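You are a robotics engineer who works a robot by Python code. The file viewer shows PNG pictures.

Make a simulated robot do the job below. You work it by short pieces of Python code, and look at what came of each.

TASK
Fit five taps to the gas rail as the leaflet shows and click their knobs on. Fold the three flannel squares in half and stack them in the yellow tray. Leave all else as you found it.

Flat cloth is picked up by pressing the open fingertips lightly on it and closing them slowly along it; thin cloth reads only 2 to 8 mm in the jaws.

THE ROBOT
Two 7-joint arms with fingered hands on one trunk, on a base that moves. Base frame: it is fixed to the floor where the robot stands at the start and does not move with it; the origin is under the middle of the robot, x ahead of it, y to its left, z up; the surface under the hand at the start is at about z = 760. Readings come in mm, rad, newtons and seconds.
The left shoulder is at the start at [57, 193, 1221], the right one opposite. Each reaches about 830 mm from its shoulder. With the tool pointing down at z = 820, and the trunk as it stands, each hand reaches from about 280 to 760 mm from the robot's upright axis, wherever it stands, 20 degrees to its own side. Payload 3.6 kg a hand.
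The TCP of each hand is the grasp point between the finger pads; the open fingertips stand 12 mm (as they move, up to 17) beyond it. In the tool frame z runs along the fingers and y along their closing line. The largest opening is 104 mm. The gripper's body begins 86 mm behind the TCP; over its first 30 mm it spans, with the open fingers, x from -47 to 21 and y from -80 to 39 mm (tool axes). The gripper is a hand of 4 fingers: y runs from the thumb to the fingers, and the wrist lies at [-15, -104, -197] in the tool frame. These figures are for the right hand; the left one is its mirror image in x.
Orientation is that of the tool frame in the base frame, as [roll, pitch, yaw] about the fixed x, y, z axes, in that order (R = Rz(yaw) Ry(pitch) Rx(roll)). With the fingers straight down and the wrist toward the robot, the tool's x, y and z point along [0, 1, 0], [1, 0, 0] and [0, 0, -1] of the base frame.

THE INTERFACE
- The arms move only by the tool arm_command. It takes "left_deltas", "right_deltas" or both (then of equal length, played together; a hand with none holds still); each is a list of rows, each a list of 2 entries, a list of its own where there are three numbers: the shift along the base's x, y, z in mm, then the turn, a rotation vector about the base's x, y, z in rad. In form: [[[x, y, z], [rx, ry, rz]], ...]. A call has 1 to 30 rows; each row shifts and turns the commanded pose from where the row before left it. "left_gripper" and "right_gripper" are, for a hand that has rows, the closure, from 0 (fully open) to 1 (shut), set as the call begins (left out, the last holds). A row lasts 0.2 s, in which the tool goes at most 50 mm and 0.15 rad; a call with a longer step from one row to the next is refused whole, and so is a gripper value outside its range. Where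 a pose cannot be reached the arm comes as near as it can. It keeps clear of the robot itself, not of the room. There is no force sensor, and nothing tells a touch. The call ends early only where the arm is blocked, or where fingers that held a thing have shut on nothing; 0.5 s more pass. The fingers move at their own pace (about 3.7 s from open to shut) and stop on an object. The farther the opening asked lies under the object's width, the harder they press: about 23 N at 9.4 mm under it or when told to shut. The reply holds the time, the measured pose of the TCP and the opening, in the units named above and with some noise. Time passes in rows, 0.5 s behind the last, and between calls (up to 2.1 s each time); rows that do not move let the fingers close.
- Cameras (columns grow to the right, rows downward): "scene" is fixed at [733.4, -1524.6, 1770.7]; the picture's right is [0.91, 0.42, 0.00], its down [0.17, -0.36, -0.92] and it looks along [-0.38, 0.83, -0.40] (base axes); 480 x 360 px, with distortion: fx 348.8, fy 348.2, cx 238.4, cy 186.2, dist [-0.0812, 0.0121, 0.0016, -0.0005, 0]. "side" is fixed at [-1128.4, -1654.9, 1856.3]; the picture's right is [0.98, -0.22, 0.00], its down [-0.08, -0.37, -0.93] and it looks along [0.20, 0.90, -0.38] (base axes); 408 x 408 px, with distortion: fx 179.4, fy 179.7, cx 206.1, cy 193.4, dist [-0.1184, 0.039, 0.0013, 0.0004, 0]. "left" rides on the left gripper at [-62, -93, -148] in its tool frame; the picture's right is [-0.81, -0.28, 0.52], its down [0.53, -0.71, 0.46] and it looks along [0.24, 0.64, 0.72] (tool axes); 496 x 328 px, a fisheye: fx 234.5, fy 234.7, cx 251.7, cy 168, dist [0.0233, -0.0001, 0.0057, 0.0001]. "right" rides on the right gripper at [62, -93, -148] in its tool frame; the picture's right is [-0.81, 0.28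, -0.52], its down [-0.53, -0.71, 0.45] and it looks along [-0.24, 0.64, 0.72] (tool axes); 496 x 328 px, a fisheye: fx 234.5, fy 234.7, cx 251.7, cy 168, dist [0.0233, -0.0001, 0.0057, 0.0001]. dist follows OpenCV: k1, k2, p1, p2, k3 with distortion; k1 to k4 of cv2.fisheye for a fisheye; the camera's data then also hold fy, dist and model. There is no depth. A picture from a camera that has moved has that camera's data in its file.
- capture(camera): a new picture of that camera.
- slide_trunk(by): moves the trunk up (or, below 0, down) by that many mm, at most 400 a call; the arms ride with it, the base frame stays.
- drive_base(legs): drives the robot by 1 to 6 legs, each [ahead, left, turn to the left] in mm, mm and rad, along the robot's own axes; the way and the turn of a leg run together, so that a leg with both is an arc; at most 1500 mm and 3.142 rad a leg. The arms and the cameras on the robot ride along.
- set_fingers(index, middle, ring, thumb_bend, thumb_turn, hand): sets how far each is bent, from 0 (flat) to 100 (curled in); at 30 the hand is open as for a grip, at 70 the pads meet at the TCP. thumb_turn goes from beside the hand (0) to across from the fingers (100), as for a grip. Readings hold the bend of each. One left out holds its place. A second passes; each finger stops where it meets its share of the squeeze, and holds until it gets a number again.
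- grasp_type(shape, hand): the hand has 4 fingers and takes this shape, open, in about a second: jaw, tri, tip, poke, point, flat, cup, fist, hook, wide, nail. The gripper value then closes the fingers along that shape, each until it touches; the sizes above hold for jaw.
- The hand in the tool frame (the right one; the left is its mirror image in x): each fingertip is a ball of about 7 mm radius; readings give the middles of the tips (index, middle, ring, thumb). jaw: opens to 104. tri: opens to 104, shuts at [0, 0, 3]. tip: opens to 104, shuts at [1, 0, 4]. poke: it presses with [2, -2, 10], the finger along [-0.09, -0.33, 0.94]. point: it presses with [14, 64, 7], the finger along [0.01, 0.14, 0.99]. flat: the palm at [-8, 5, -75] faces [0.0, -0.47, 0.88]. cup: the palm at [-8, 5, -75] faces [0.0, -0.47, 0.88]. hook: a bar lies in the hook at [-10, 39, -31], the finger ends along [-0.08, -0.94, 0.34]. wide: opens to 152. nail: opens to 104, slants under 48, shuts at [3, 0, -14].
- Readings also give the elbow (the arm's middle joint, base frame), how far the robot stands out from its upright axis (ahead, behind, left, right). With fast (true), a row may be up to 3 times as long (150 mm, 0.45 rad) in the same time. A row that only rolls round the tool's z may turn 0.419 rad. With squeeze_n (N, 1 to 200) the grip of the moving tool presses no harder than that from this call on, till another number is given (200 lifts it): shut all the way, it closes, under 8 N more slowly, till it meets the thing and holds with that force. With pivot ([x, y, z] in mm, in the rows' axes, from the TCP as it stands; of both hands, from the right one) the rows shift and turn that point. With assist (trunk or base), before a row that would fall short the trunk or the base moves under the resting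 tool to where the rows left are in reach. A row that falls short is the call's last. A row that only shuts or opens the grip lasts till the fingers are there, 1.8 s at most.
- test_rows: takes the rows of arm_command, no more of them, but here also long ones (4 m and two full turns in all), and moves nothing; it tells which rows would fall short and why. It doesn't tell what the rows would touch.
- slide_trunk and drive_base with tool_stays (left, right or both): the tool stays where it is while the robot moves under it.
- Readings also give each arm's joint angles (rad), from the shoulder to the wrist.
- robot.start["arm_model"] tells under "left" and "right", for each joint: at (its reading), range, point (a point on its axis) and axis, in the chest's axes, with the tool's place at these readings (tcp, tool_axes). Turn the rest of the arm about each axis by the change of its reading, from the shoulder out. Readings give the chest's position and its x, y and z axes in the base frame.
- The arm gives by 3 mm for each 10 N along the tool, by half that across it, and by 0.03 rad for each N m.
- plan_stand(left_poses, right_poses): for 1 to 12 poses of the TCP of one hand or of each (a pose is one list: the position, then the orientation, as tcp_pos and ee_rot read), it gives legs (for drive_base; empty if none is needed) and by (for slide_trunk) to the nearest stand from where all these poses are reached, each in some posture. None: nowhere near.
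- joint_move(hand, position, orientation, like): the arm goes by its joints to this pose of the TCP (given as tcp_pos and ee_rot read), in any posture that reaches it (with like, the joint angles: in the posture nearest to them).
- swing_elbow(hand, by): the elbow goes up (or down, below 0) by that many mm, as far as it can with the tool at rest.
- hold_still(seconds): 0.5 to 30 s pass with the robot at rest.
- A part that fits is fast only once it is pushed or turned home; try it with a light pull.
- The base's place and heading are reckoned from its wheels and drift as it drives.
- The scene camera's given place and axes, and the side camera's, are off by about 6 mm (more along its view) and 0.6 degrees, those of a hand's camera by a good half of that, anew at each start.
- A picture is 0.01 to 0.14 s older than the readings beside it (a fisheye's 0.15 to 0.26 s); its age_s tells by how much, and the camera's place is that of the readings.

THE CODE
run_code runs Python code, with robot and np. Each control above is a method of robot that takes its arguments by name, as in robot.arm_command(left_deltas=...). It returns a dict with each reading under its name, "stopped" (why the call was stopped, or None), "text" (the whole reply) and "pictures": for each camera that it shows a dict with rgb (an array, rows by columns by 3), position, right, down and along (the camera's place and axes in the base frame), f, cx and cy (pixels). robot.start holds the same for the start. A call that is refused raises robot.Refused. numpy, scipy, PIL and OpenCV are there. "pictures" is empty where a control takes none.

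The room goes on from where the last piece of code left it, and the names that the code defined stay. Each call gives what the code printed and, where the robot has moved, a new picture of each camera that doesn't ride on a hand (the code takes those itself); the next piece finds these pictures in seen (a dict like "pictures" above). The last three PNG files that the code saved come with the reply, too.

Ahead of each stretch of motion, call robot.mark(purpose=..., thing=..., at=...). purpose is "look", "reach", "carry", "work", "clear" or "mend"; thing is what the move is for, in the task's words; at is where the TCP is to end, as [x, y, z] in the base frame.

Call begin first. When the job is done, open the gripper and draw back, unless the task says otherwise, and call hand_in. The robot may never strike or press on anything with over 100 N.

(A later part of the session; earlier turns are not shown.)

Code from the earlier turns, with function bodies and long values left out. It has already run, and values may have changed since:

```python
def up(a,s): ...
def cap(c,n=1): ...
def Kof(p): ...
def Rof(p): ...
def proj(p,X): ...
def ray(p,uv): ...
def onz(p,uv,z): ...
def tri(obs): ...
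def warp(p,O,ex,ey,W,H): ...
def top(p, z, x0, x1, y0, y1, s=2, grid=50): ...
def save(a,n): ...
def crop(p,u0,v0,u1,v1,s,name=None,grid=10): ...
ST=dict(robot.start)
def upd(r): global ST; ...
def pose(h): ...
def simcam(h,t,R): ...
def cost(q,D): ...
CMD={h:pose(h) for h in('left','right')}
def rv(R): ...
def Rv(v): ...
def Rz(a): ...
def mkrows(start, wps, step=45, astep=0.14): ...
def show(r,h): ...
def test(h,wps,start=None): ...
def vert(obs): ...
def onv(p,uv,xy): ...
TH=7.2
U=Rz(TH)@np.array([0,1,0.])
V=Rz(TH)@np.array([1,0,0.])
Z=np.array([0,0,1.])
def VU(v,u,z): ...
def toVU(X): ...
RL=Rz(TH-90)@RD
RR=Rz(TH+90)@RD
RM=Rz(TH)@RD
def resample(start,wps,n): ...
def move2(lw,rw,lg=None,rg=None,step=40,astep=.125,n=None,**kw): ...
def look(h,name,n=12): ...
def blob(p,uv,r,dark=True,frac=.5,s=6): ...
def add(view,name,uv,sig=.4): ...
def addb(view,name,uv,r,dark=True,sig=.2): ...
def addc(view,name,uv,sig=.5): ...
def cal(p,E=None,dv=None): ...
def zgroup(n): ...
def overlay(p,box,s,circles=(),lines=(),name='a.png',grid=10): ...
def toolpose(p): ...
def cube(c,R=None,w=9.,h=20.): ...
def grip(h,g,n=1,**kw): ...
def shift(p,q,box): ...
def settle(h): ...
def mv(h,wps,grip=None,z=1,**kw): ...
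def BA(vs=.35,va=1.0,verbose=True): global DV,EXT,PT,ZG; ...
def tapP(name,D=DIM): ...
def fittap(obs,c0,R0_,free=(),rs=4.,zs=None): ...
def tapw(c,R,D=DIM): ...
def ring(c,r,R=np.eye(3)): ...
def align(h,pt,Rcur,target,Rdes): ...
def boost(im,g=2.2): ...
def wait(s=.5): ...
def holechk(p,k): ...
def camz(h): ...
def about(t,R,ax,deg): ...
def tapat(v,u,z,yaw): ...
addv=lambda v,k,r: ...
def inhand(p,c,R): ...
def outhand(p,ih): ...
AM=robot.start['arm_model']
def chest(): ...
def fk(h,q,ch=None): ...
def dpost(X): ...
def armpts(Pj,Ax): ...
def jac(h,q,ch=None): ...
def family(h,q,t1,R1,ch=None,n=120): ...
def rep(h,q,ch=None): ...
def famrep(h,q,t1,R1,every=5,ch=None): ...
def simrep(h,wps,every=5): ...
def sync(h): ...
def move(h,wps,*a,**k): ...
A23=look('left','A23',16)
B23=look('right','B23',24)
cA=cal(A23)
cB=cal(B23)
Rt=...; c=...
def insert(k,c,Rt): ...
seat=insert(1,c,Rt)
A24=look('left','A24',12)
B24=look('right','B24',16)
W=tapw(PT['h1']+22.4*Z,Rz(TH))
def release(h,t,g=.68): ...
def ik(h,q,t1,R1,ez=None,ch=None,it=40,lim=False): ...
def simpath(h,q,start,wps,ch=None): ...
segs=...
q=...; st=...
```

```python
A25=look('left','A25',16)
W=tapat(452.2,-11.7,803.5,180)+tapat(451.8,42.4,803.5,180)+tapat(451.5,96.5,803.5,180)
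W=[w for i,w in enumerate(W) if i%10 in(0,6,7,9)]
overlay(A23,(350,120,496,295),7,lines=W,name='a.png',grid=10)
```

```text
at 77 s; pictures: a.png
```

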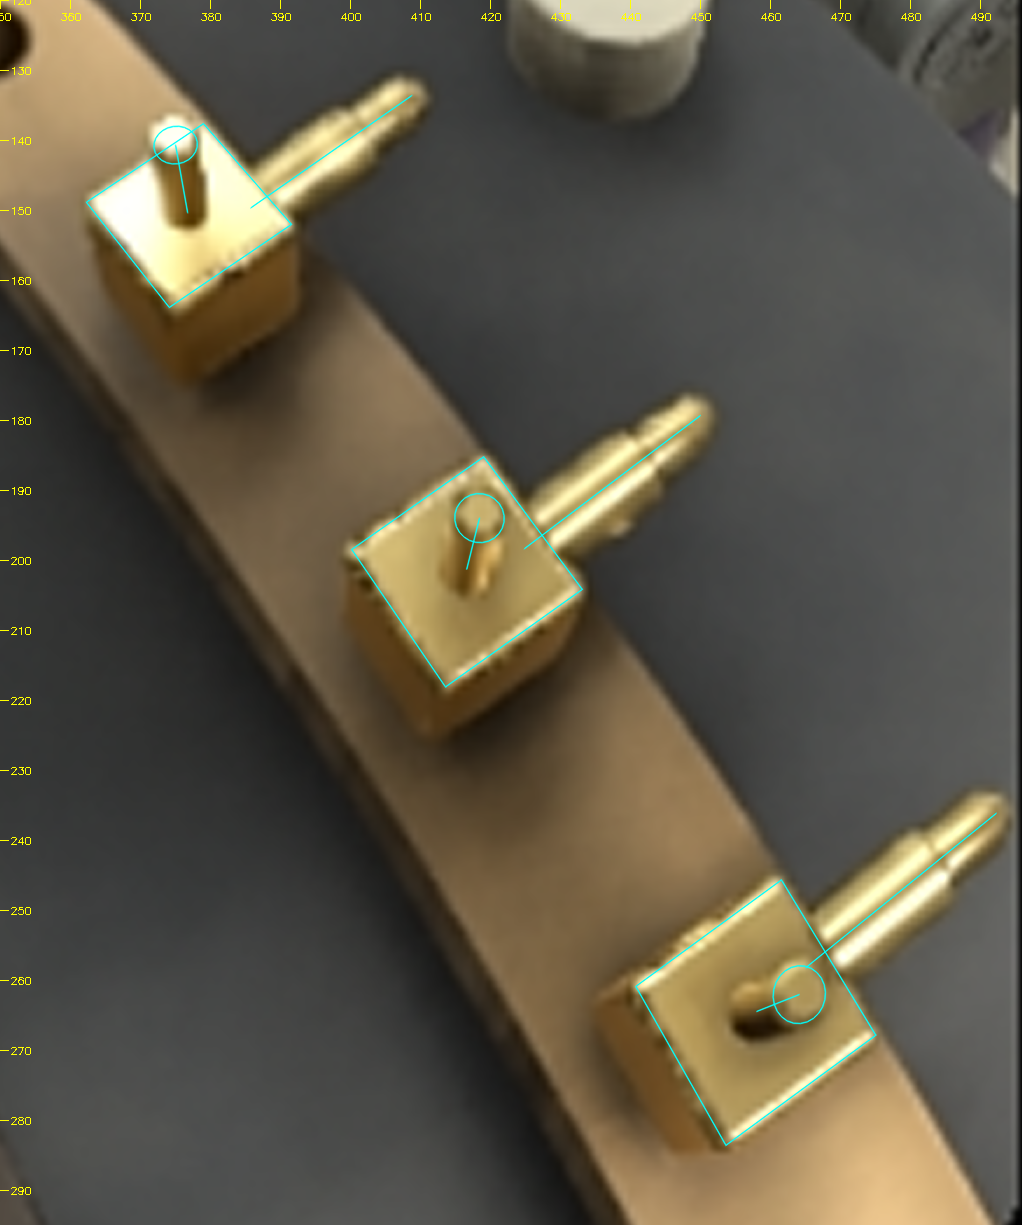

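```python
def q_(h): return np.array(ST[h+'_joint angles'])
robot.mark(purpose='reach',thing='tap 3',at=list(VU(452.5,-12,797)))
r=move('left',[(seat+22*Z-1.5*V,None,13),(seat+38*Z-10*V,RL),(VU(462,-12,842),RL),(VU(452.5,-12,825),RL),(VU(452.5,-12,797),RL,15)]);print(rep('left',q_('left')))
grip('left',1.0)
A26=look('left','A26',12)
overlay(A26,(220,170,300,245),10,lines=tapat(452.2,-11.7,803.5,180),name='c.png',grid=5)
IH=inhand(A26,VU(452.2,-11.7,803.5),Rz(TH+180));print(IH[0])
```

```text
left t=78.7 stopped: None tcp [451.3  44.9 797.3] err [0.86 0.09 0.3 ] rot err [ 0.04 -0.11  0.02] grip 35.6
elbow [230. 251. 952.] clr 109 q [ 0.8   0.32 -0.5   1.62  0.98 -1.41 -0.92]
left t=80.3 stopped: None tcp [451.3  44.9 797.5] err [0.86 0.09 0.5 ] rot err [ 0.04 -0.11  0.02] grip 16.1
[[-0.8, 13.4, 2.7], [8.4, -3.9, -51.6], [24.6, -7.4, -60.1], [0.2, -15.0, 1.9]]
[-2.21 -1.04 -6.16]
at 80 s; pictures: scene, side, c.png
```

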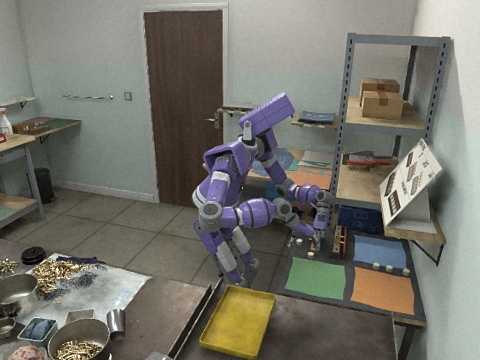

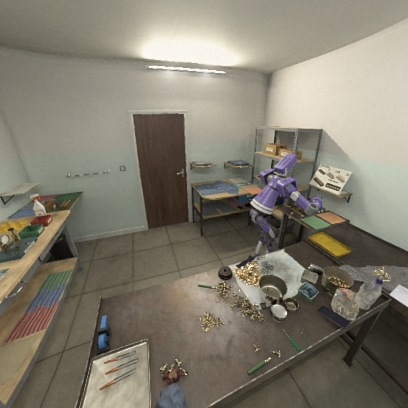

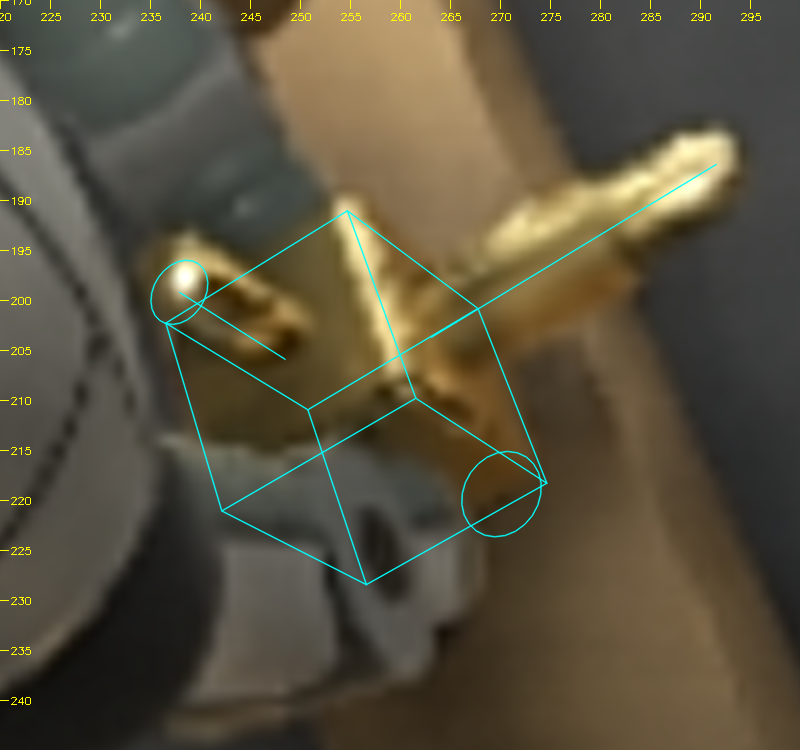

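```python
def hover_view(k,nm,IH):
    global cA,cB,c,Rt
    A=look('left','A'+nm,16);B=look('right','B'+nm,24);print(ST['left_fingertips'],rep('left',q_('left')))
    c,Rt=outhand(A,IH);hole=PT['h%d'%k];print('top',toVU(c),'hole',toVU(hole))
    save(np.hstack([overlay(A,(225,175,297,235),10,lines=tapw(c,Rt)+[ring(hole,5.3)],name=None,grid=5),crop(A,225,175,297,235,10,None,5)]),'a.png')
    u,v=proj(cal(B),c)[0].round();box=(u-18,v-15,u+20,v+27)
    save(boost(np.hstack([overlay(B,box,18,lines=tapw(c,Rt)+[ring(hole,5.3)],name=None,grid=5),crop(B,*box,18,None,5)])),'b.png')
    cA=cal(A);cB=cal(B);return A,B
robot.mark(purpose='carry',thing='tap 3',at=list(PT['h3']+15*Z))
t=CMD['left'][0];tgt=VU(559.7,98,829)
w=[(t+24*Z,None,12),(t+54*Z,None),(VU(503,45,866),RM),(tgt+22*Z,RR),(tgt,None,25)]
simrep('left',w);print(test('left',w).split('\n')[0])
r=move('left',w,astep=.145);wait()
A27,B27=hover_view(3,'27',IH)
```

```text
min clr 107 at 3/69 end elbow [270.  77. 993.] clr 197 q [ 1.03 -0.26 -0.04  1.14 -0.85 -1.91  1.66]
every row is in reach
left t=86.0 stopped: None tcp [543.5 167.  829.2] err [ 0.5  -0.38  0.2 ] rot err [ 0.08  0.13 -0.12] grip 15.5
[[-0.8, 13.4, 2.7], [8.2, -3.3, -59.5], [24.3, -4.3, -65.3], [0.2, -15.0, 1.9]] elbow [279. 101. 992.] clr 184 q [ 1.05 -0.17 -0.2   1.13 -0.66 -1.98  1.74]
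top [562.42  95.15 834.82] hole [561.45  96.67 792.15]
at 87 s; pictures: scene, side, a.png, b.png
```

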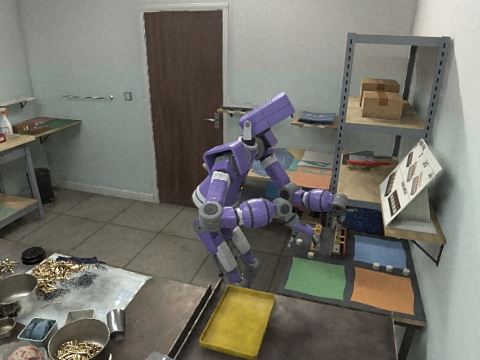

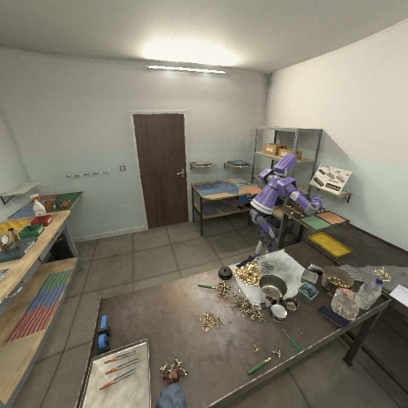

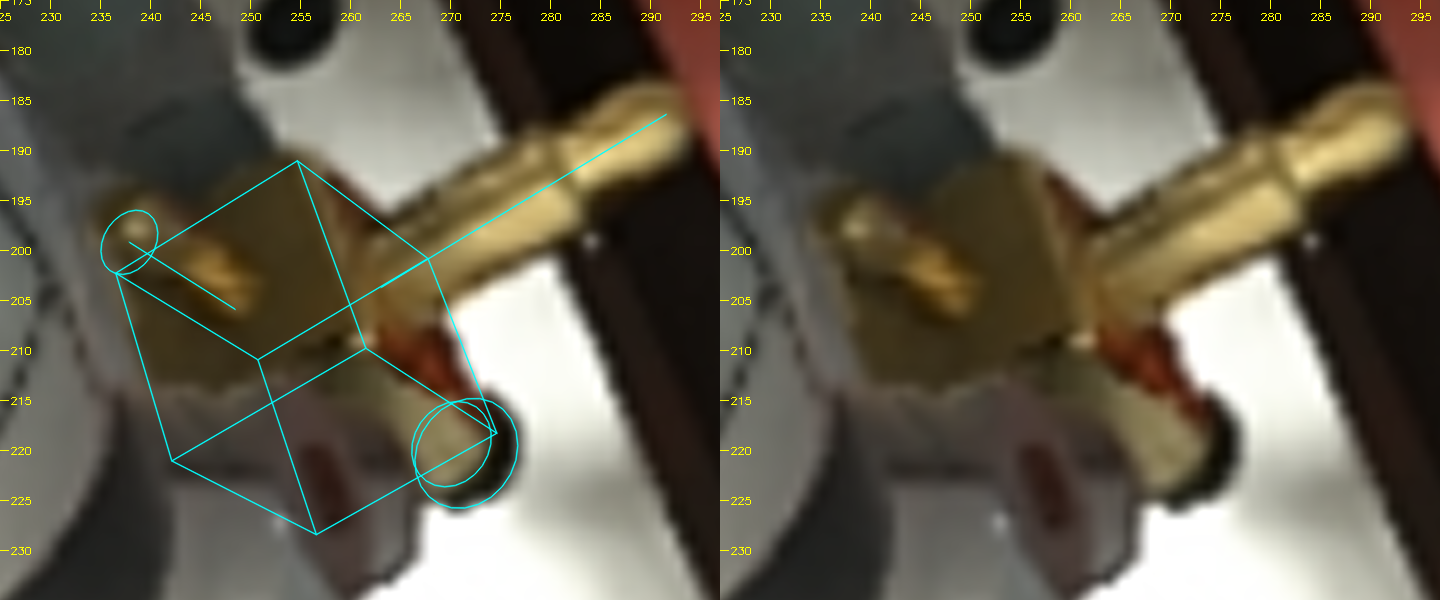

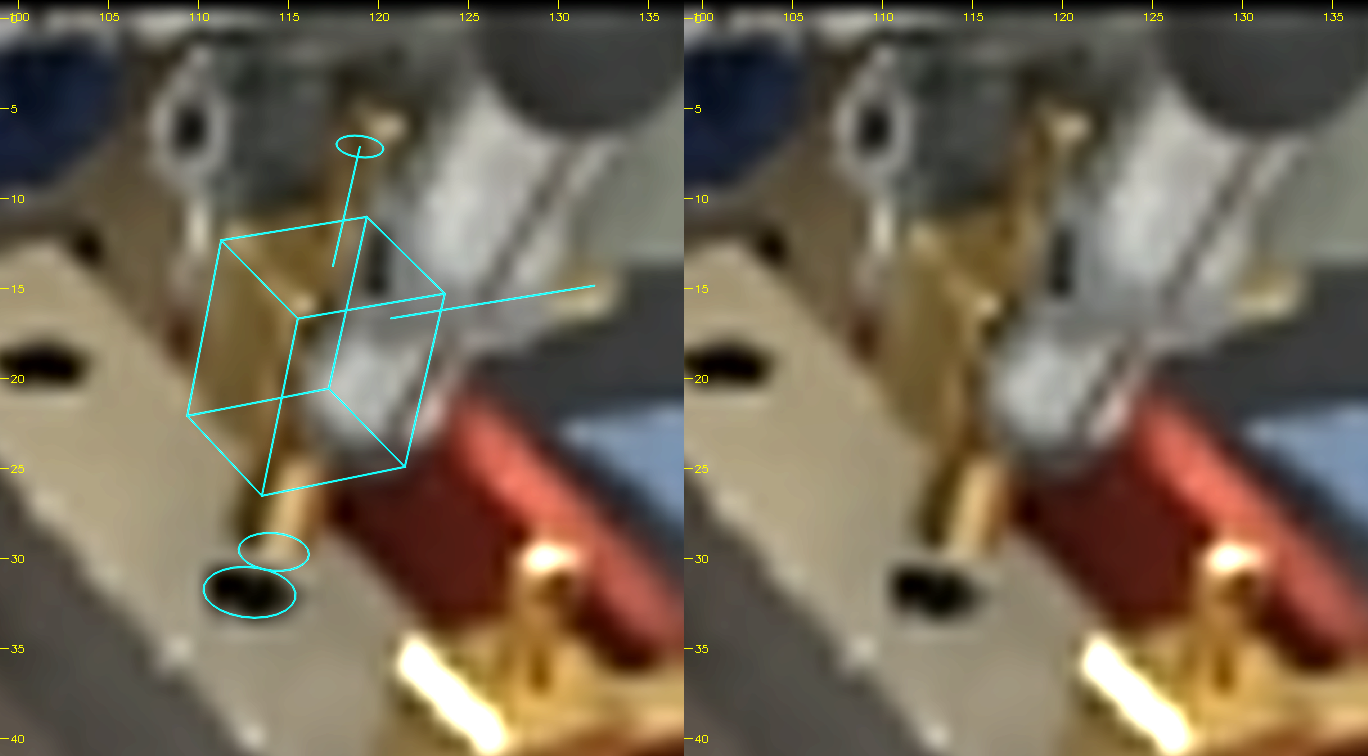

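```python
c,Rt,D=fittap([(cA,'st',(237.2,196.8)),(cA,'sb',(247.8,203.8)),(cA,'pp',(255.3,190)),(cA,'pm',(261,209)),(cA,'pmb',(274,218)),(cA,'noz',(291,186.5)),
 (cB,'st',(119.7,6)),(cB,'mp',(111.7,11.7)),(cB,'mm',(115.8,16)),(cB,'peg',(114.2,29.3)),(cB,'noz',(132.5,15))],c,Rt,rs=2.)
seat=insert(3,c,Rt)
A28=look('left','A28',12);B28=look('right','B28',16);W=tapw(PT['h3']+22.4*Z,Rz(TH))
overlay(A28,(225,175,297,235),10,lines=W,name='a.png',grid=5);save(boost(overlay(B28,(95,0,145,50),15,lines=W,name=None,grid=5)),'b.png')
```

```text
res [ 0.2  0.2  0.1  0.6 -0.6 -0.2 -0.2 -0.4 -0.2  0.   0.9 -0.2 -0.4  0.3 -0.2 -0.2 -0.2 -0.3  0.1 -0.1 -0.2 -0.3]
top [562.92  95.71 836.1 ] rot(vuz) [-1.3   1.12 -1.38] {} peg [562.31  94.73 799.62] sd [0.21 0.34 0.45 0.88 0.74 0.84]
entry err [ 0.43 -0.82  0.54]
left t=89.0 stopped: None tcp [542.7 167.2 806.6] err [ 1.23 -1.06  4.04] rot err [-0.11 -0.15 -0.05] grip 15.7
at 89 s; pictures: scene, side, a.png, b.png
```

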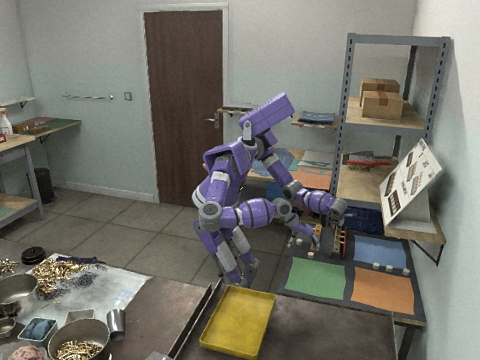

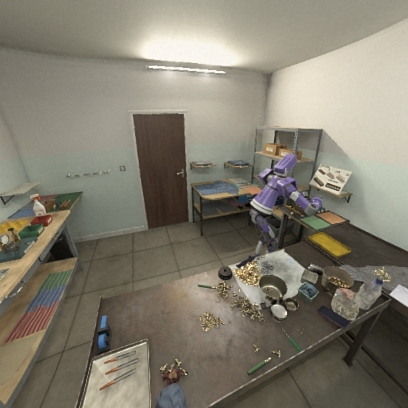

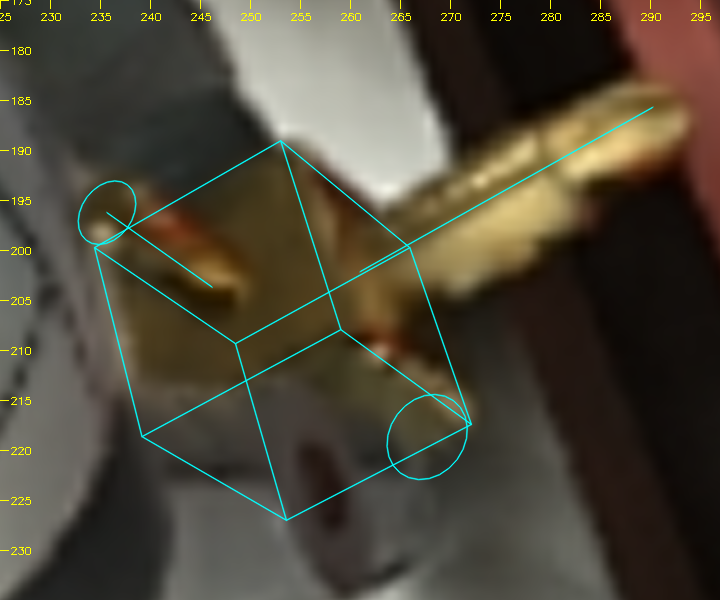

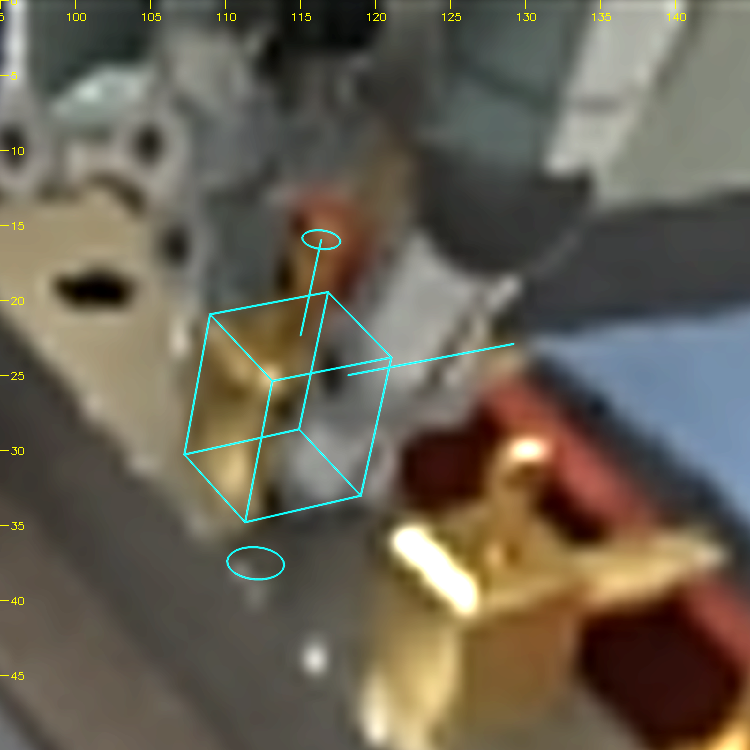

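```python
robot.mark(purpose='clear',thing='tap 3',at=list(seat+45*Z))
release('left',seat-.5*Z);print(rep('left',q_('left')))
for tl in (0,8,12,16):
    Rp=Rv(-np.radians(tl)*U)@RR;Rq=Rz(-180)@Rp
    w=[(seat+38*Z,None),(VU(462,97,840),Rp),(VU(451.5,97.5,797),Rp)]
    w2=[(VU(451.5,97.5,848),Rp),(VU(475,10,860),Rz(-90)@Rp),(VU(562.4,-65,852),Rq),(VU(562.4,-65,807),Rq)]
    o=simpath('left',q_('left'),CMD['left'],w+w2);o=np.array(o);cl=[dpost(armpts(*fk('left',x)[2:])).min() for x in o]
    print(tl,Rp[:,2],'min j2,j6',o[:,1].min().round(2),o[:,5].min().round(2),'clr',round(min(cl)),rep('left',o[-1]),test('left',w+w2).split('\n')[0][:150])
```

```text
left t=90.3 stopped: None tcp [542.2 167.6 807.2] err [ 0.73 -0.66  0.64] rot err [-0.25  0.01 -0.05] grip 34.9
[[-1.1, 23.5, 4.0], [8.8, -3.7, -48.7], [24.5, -7.6, -57.2], [0.2, -25.8, 2.4]]
elbow [294. 135. 996.] clr 161 q [ 1.09 -0.03 -0.48  1.06 -0.34 -2.    1.98]
  short [476.  97. 841.] 3
  short [462.  97. 840.] 6
  short [452.  98. 835.] 6
  short [452.  98. 848.] 12
  short [452.  95. 848.] 8
  short [453.  92. 849.] 4
0 [ 0.  0. -1.] min j2,j6 -0.36 -2.0 clr 113 elbow [ 313.  157. 1012.] clr 118 q [ 1.16  0.05 -0.45  0.95  0.92 -1.36 -1.16] left hand would fall short: row 4 (row 4: the arm would meet the robot's body; short by 10.0 mm and 0.0 rad; another posture of the arm reaches the la
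8 [ 0.14  0.02 -0.99] min j2,j6 -0.33 -2.0 clr 99 elbow [ 339.  143. 1047.] clr 113 q [ 1.31  0.02 -0.5   0.66  1.05 -1.38 -1.2 ] every row is in reach
12 [ 0.21  0.03 -0.98] min j2,j6 -0.29 -2.0 clr 89 elbow [ 354.  125. 1079.] clr 118 q [ 1.42 -0.03 -0.54  0.4   1.14 -1.36 -1.28] every row is in reach
  short [562. -65. 822.] 3
  short [562. -65. 807.] 7
16 [ 0.27  0.03 -0.96] min j2,j6 -0.24 -2.0 clr 77 elbow [ 360.  116. 1095.] clr 120 q [ 1.48 -0.05 -0.6   0.27  1.23 -1.36 -1.31] left hand would fall short: row 7 (row 7: the arm is stretched; short by 26.0 mm and 0.0 rad; the last pose is in reach with the trunk moved by -150.0
at 90 s; pictures: scene, side
```

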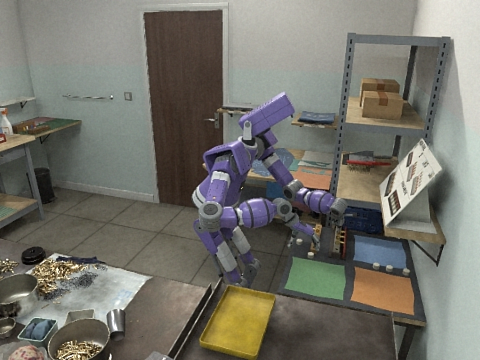

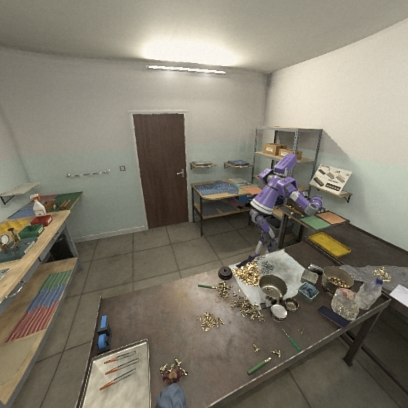

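```python
Rp=Rv(-np.radians(8)*U)@RR;Rq=Rz(-180)@Rp
robot.mark(purpose='reach',thing='tap 4',at=list(VU(450.3,97.8,797)))
r=move('left',[(seat+22*Z,None,13),(seat+37*Z-10*V,None),(VU(460,97.8,838),Rp),(VU(450.3,97.8,824),Rp),(VU(450.3,97.8,797),Rp,15)]);print(rep('left',q_('left')))
grip('left',1.0)
A29=look('left','A29',12)
overlay(A29,(220,170,300,245),10,lines=tapat(451.5,96.5,803.5,180),name='c.png',grid=5)
IH=inhand(A29,VU(451.5,96.5,803.5),Rz(TH+180));print(IH[0])
t=CMD['left'][0];tgt=VU(562.4,-65.7,829)-Rq@IH[0]*[1,1,0]-1.3*V+.8*U
w=[(t+24*Z,None,12),(t+52*Z,None),(VU(475,10,862),Rz(-90)@Rp),(tgt+22*Z,Rq),(tgt,None,25)]
simrep('left',w);print(test('left',w+[(tgt-26*Z,None)]).split('\n')[0])
```

```text
left t=92.3 stopped: None tcp [434.9 152.7 796.9] err [ 0.41 -0.77 -0.1 ] rot err [-0.02 -0.02  0.22] grip 35.1
elbow [158. 120. 923.] clr 233 q [ 0.59 -0.14 -0.34  1.68 -0.78 -2.    1.81]
left t=94.0 stopped: None tcp [435.  152.5 797.2] err [ 0.51 -0.97  0.2 ] rot err [-0.09 -0.03  0.21] grip 14.6
[[-1.4, 13.1, 4.5], [8.7, -3.8, -52.4], [24.9, -6.8, -59.7], [-0.1, -15.6, 2.0]]
[-1.58  1.02 -6.84]
min clr 96 at 62/69 end elbow [ 338.  153. 1044.] clr 107 q [ 1.3   0.05 -0.52  0.78  1.07 -1.43 -1.12]
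every row is in reach
at 94 s; pictures: scene, side, c.png
```

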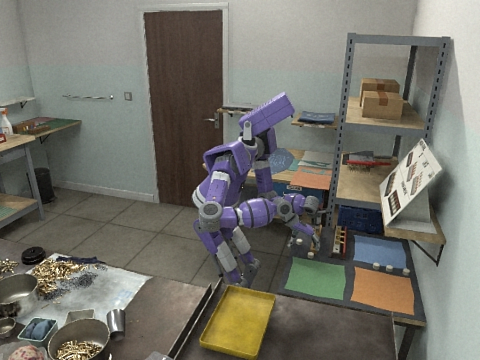

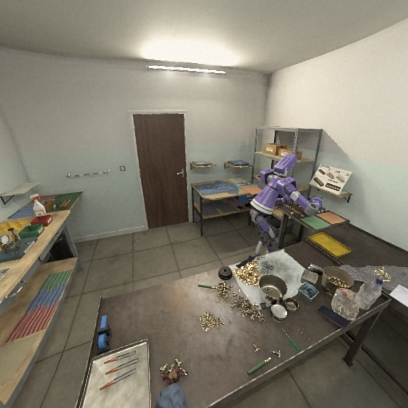

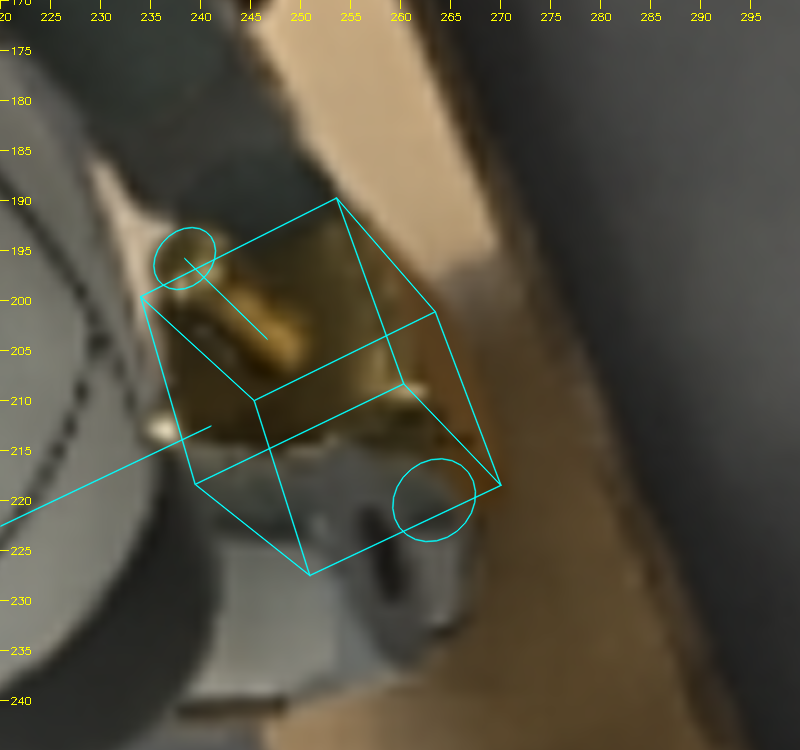

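```python
robot.mark(purpose='carry',thing='tap 4',at=list(PT['h0']+15*Z))
w=[(t+24*Z,None,12),(t+57*Z,None),(VU(480,5,866),Rz(-90)@Rp),(tgt+22*Z,Rq),(tgt,None,25)]
r=move('left',w,astep=.145);wait()
A30,B30=hover_view(0,'30',IH)
```

```text
left t=99.7 stopped: None tcp [565.3   6.4 829.3] err [ 0.01 -0.62  0.3 ] rot err [-0.05  0.19  0.02] grip 13.7
[[-1.4, 13.1, 4.5], [8.4, -2.6, -58.5], [25.0, -4.1, -66.6], [-0.1, -15.6, 2.0]] elbow [ 346.  166. 1053.] clr 95 q [ 1.34  0.11 -0.72  0.78  1.25 -1.35 -1.09]
top [562.09 -66.37 835.82] hole [562.43 -65.23 792.17]
at 100 s; pictures: scene, side, a.png, b.png
```

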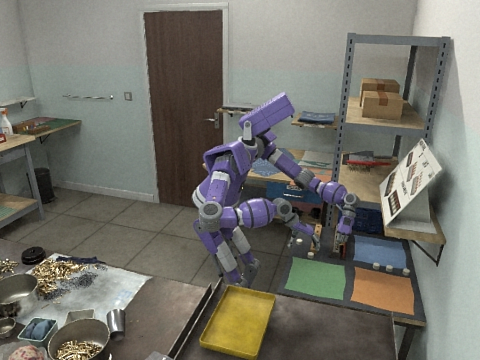

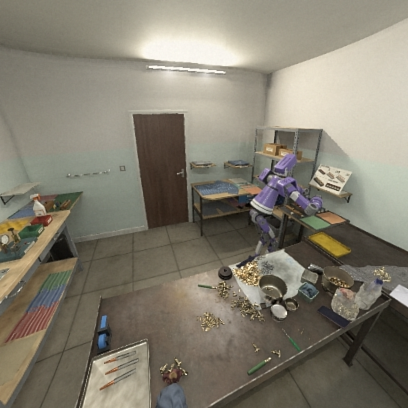

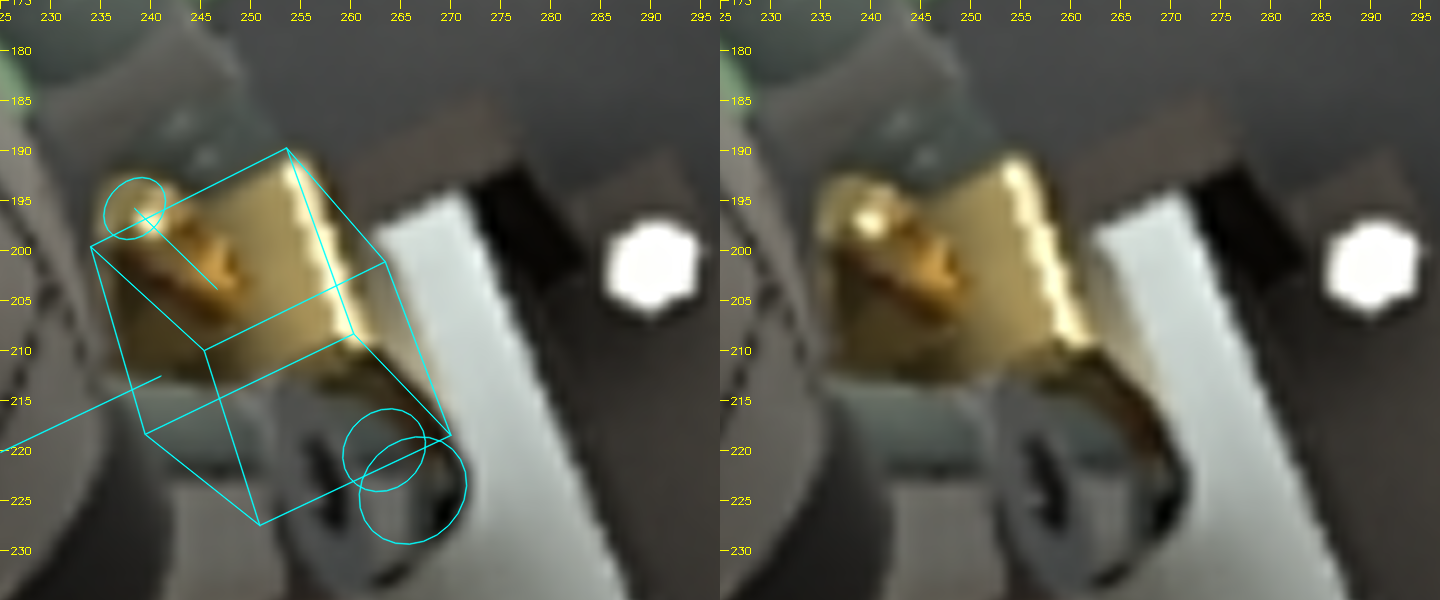

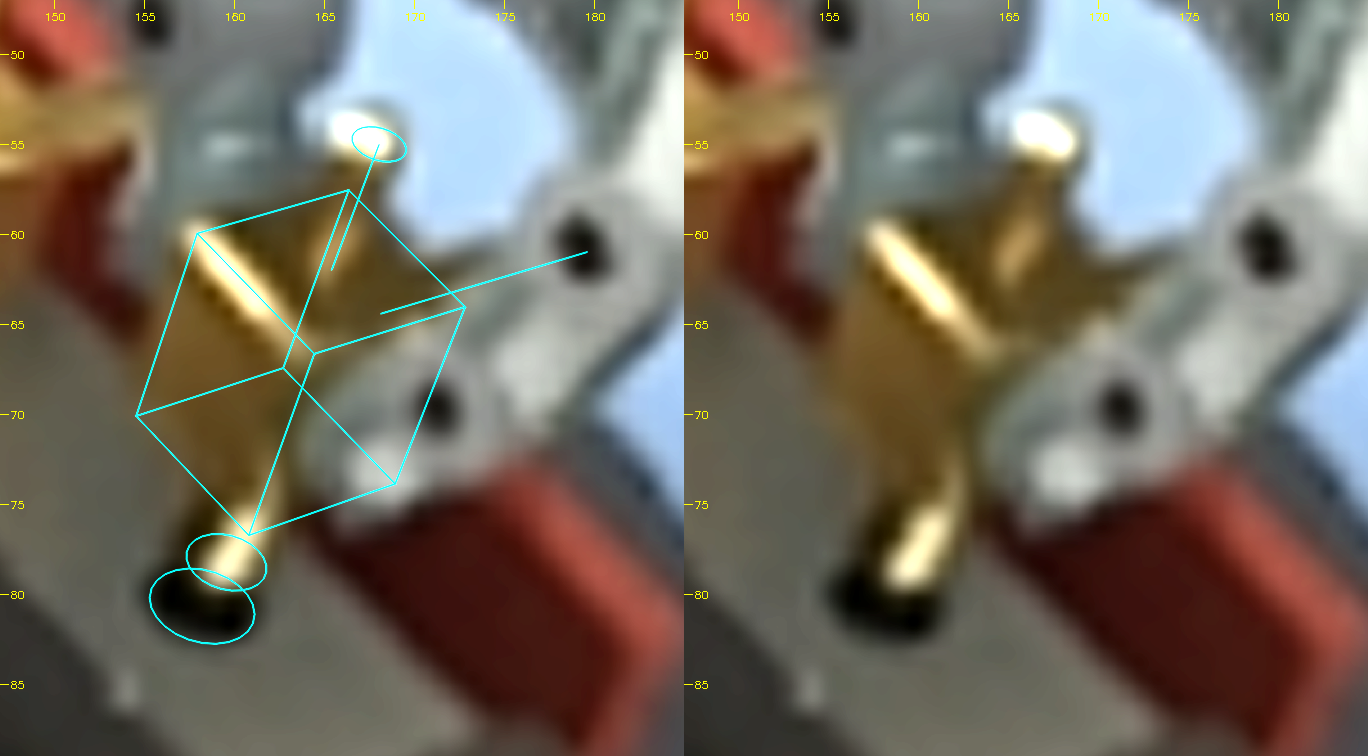

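```python
c,Rt,D=fittap([(cA,'st',(238.3,195.7)),(cA,'sb',(246.5,204)),(cA,'mm',(254.5,190.3)),(cA,'mp',(260.7,209.2)),(cA,'mpb',(270,218.7)),
 (cB,'st',(167,54.4)),(cB,'mp',(157.6,59.6)),(cB,'mm',(164,66.6)),(cB,'peg',(159.2,78)),(cB,'mpb',(154.7,69.7))],c,Rt,rs=2.)
seat=insert(0,c,Rt)
A31=look('left','A31',12);B31=look('right','B31',16);W=tapw(PT['h0']+22.4*Z,Rz(TH))
overlay(A31,(225,175,297,235),10,lines=W,name='a.png',grid=5);save(boost(overlay(B31,(130,40,190,95),15,lines=W,name=None,grid=5)),'b.png')
w=[(seat+38*Z,None),(VU(465,20,840),RL),(VU(451.3,42,824),RL),(VU(451.3,42,797),RL)];simrep('left',w)
```

```text
res [ 0.4  0.3  0.4  0.1 -0.3 -0.3 -0.2 -0.3  0.1  0.3  0.7  0.2  0.1 -0.1  0.  -0.4  0.3 -0.1 -0.3  0. ]
top [561.85 -65.85 836.22] rot(vuz) [-0.28 -0.33 -1.22] {} peg [562.06 -66.23 799.72] sd [0.2  0.26 0.37 0.79 0.73 1.14]
entry err [ 0.28 -1.02  0.32]
left t=102.6 stopped: None tcp [566.9   6.9 806.5] err [ 1.2  -0.88  4.02] rot err [-0.15 -0.17 -0.07] grip 13.9
min clr 63 at 14/17 end elbow [235. 321. 985.] clr 64 q [ 0.85  0.58 -0.65  1.66  1.21 -1.26 -0.91]
at 103 s; pictures: scene, side, a.png, b.png
```

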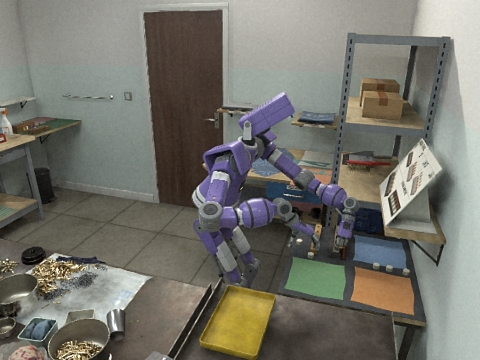

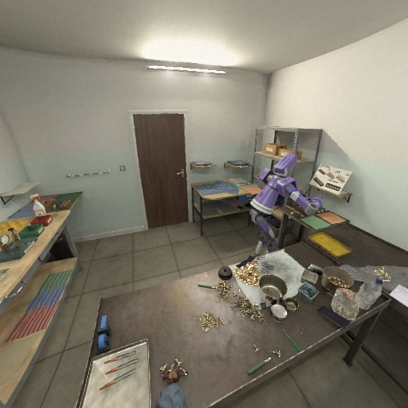

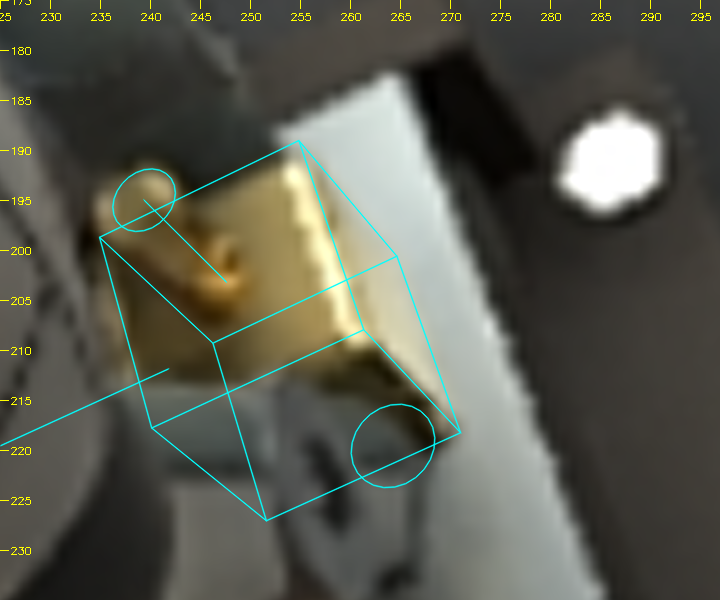

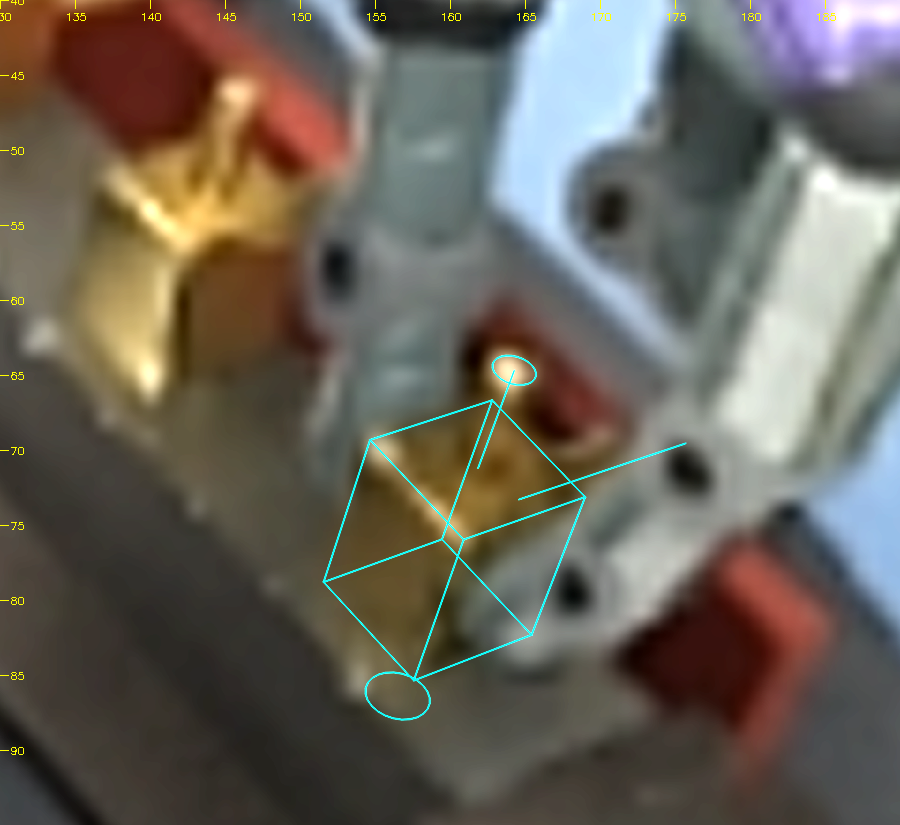

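```python
robot.mark(purpose='clear',thing='tap 4',at=list(seat+45*Z))
release('left',seat-.5*Z);print(rep('left',q_('left')))
for tl in (0,5,8):
    Rp=Rv(-np.radians(tl)*U)@RL;Rq=Rz(180)@Rp
    w=[(seat+38*Z,None),(VU(480,-25,842),Rp),(VU(451.3,42,832),Rp),(VU(451.3,42,797),Rp)]
    w2=[(VU(451.3,42,835),Rp),(VU(490,70,860),Rz(90)@Rp),(VU(545,140,860),Rq),(VU(560,151,840),Rq),(VU(560,151,803),Rq)]
    o=simpath('left',q_('left'),CMD['left'],w+w2);o=np.array(o);cl=[dpost(armpts(*fk('left',x)[2:])).min() for x in o]
    print(tl,Rp[:,2],'min j2,j6',o[:,1].min().round(2),o[:,5].min().round(2),'clr',round(min(cl)),rep('left',o[-1]),test('left',w+w2).split('\n')[0][:150])
```

```text
left t=104.0 stopped: None tcp [566.5   7.8 806.4] err [ 0.8   0.02 -0.08] rot err [ 0.   -0.03 -0.21] grip 33.3
[[0.0, 24.6, 3.2], [8.9, -3.7, -49.3], [24.1, -6.7, -56.2], [0.3, -24.4, 3.7]]
elbow [ 345.  157. 1053.] clr 101 q [ 1.34  0.08 -0.72  0.68  1.24 -1.31 -1.14]
0 [ 0.  0. -1.] min j2,j6 -0.23 -1.97 clr 63 elbow [261.  99. 978.] clr 157 q [ 0.97 -0.2   0.05  1.18 -0.86 -1.81  1.59] every row is in reach
5 [ 0.09  0.01 -1.  ] min j2,j6 -0.28 -1.97 clr 74 elbow [276.  89. 994.] clr 158 q [ 1.05 -0.24  0.14  1.07 -0.93 -1.81  1.54] every row is in reach
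8 [ 0.14  0.02 -0.99] min j2,j6 -0.29 -1.98 clr 81 elbow [ 286.   87. 1004.] clr 158 q [ 1.1  -0.25  0.19  0.99 -0.96 -1.81  1.52] every row is in reach
at 104 s; pictures: scene, side
```

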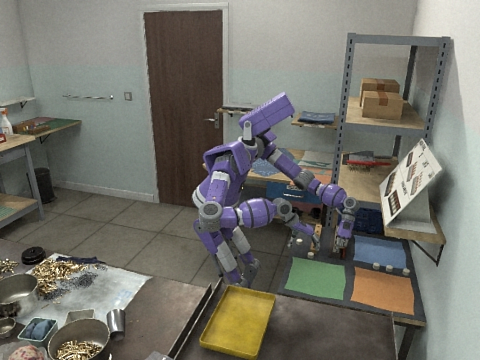

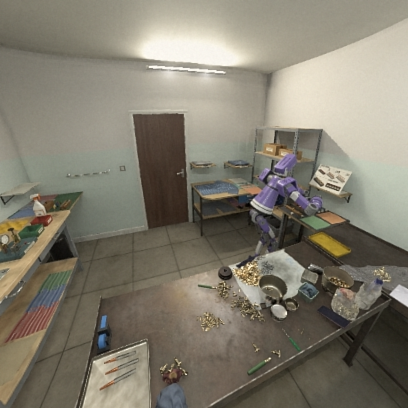

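```python
robot.mark(purpose='reach',thing='tap 5',at=list(VU(450.5,42,797)))
r=move('left',[(seat+22*Z,None,13),(seat+38*Z-8*V,None),(VU(480,-25,842),Rp),(VU(450.5,42,828),Rp),(VU(450.5,42,797),Rp,16)]);print(rep('left',q_('left')))
grip('left',1.0)
A32=look('left','A32',12)
overlay(A32,(220,170,300,245),10,lines=tapat(451.8,42.4,803.5,180),name='c.png',grid=5)
IH=inhand(A32,VU(451.8,42.4,803.5),Rz(TH+180));print(IH[0])
t=CMD['left'][0];tgt=VU(561.15,150.6,829)-Rq@IH[0]*[1,1,0]-.8*V+1.5*U;print(toVU(tgt))
w=[(t+24*Z,None,12),(t+45*Z,None),(VU(480,75,856),Rz(90)@Rp),(tgt+20*Z-15*V-6*U,Rq),(tgt,None,25)]
simrep('left',w);print(test('left',w+[(tgt-26*Z,None)]).split('\n')[0])
```

```text
left t=106.5 stopped: None tcp [442.5  97.2 797.2] err [ 0.82 -0.93  0.2 ] rot err [-0.08 -0.09  0.12] grip 33.7
elbow [222. 338. 987.] clr 83 q [ 0.8   0.64 -0.68  1.78  1.12 -1.13 -0.89]
left t=108.0 stopped: None tcp [442.6  97.1 797. ] err [ 0.92 -1.03  0.  ] rot err [-0.08 -0.09  0.12] grip 12.0
[[-0.7, 12.3, 4.2], [8.1, -2.7, -52.6], [24.9, -6.3, -61.5], [1.1, -15.8, 2.7]]
[ 0.51 -2.31 -6.54]
[559.95 154.41 829.  ]
min clr 81 at 3/70 end elbow [ 287.   92. 1003.] clr 153 q [ 1.09 -0.22  0.13  1.08 -0.92 -1.9   1.47]
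every row is in reach
at 108 s; pictures: scene, side, c.png
```

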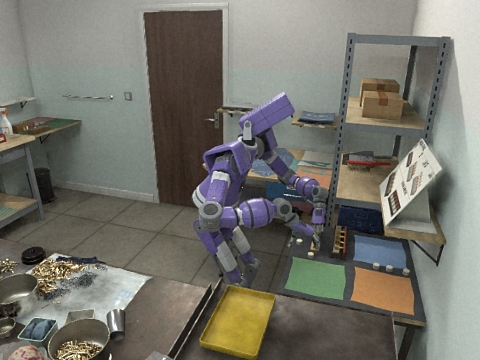

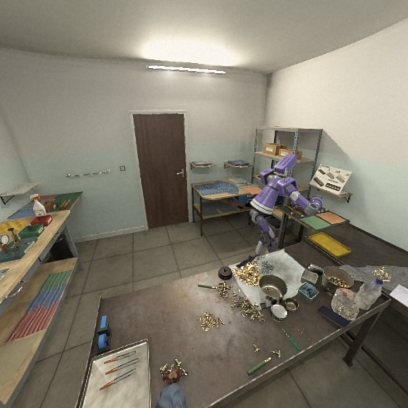

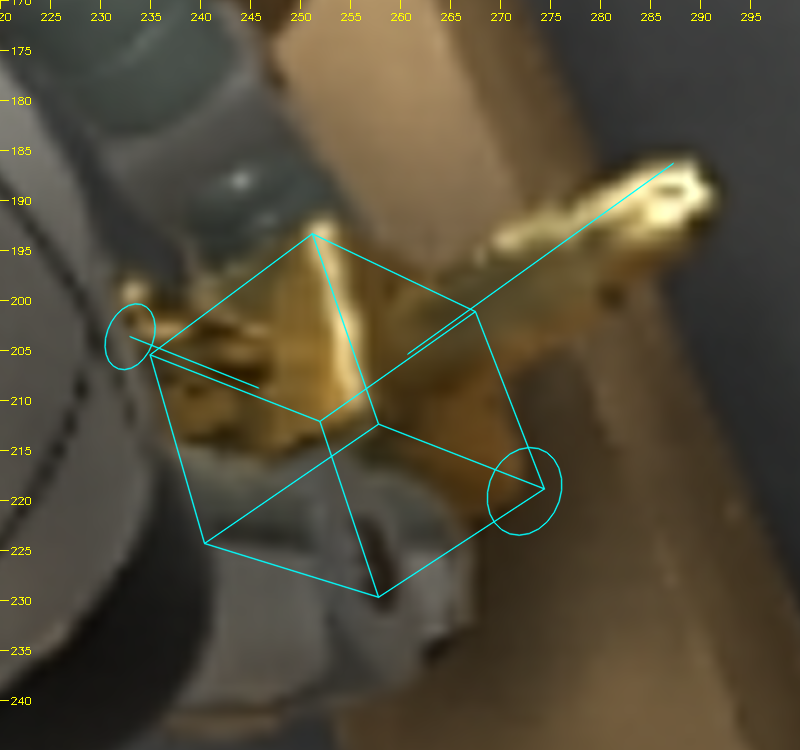

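```python
robot.mark(purpose='carry',thing='tap 5',at=list(PT['h4']+15*Z))
tgt=tgt-1*U
w=[(t+24*Z,None,12),(t+45*Z,None),(VU(480,75,856),Rz(90)@Rp),(tgt+20*Z-15*V-6*U,Rq),(tgt,None,25)]
r=move('left',w,astep=.145);wait()
A33,B33=hover_view(4,'33',IH)
```

```text
left t=114.0 stopped: None tcp [537.3 222.6 829.6] err [1.   0.22 0.6 ] rot err [0.05 0.32 0.21] grip 11.3
[[-0.7, 12.3, 4.2], [8.2, -2.4, -59.3], [24.0, -4.1, -65.2], [-1.5, -15.5, 3.2]] elbow [ 294.  116. 1000.] clr 142 q [ 1.1  -0.13 -0.04  1.07 -0.73 -1.98  1.55]
top [561.23 149.88 835.26] hole [561.15 150.63 792.15]
at 114 s; pictures: scene, side, a.png, b.png
```

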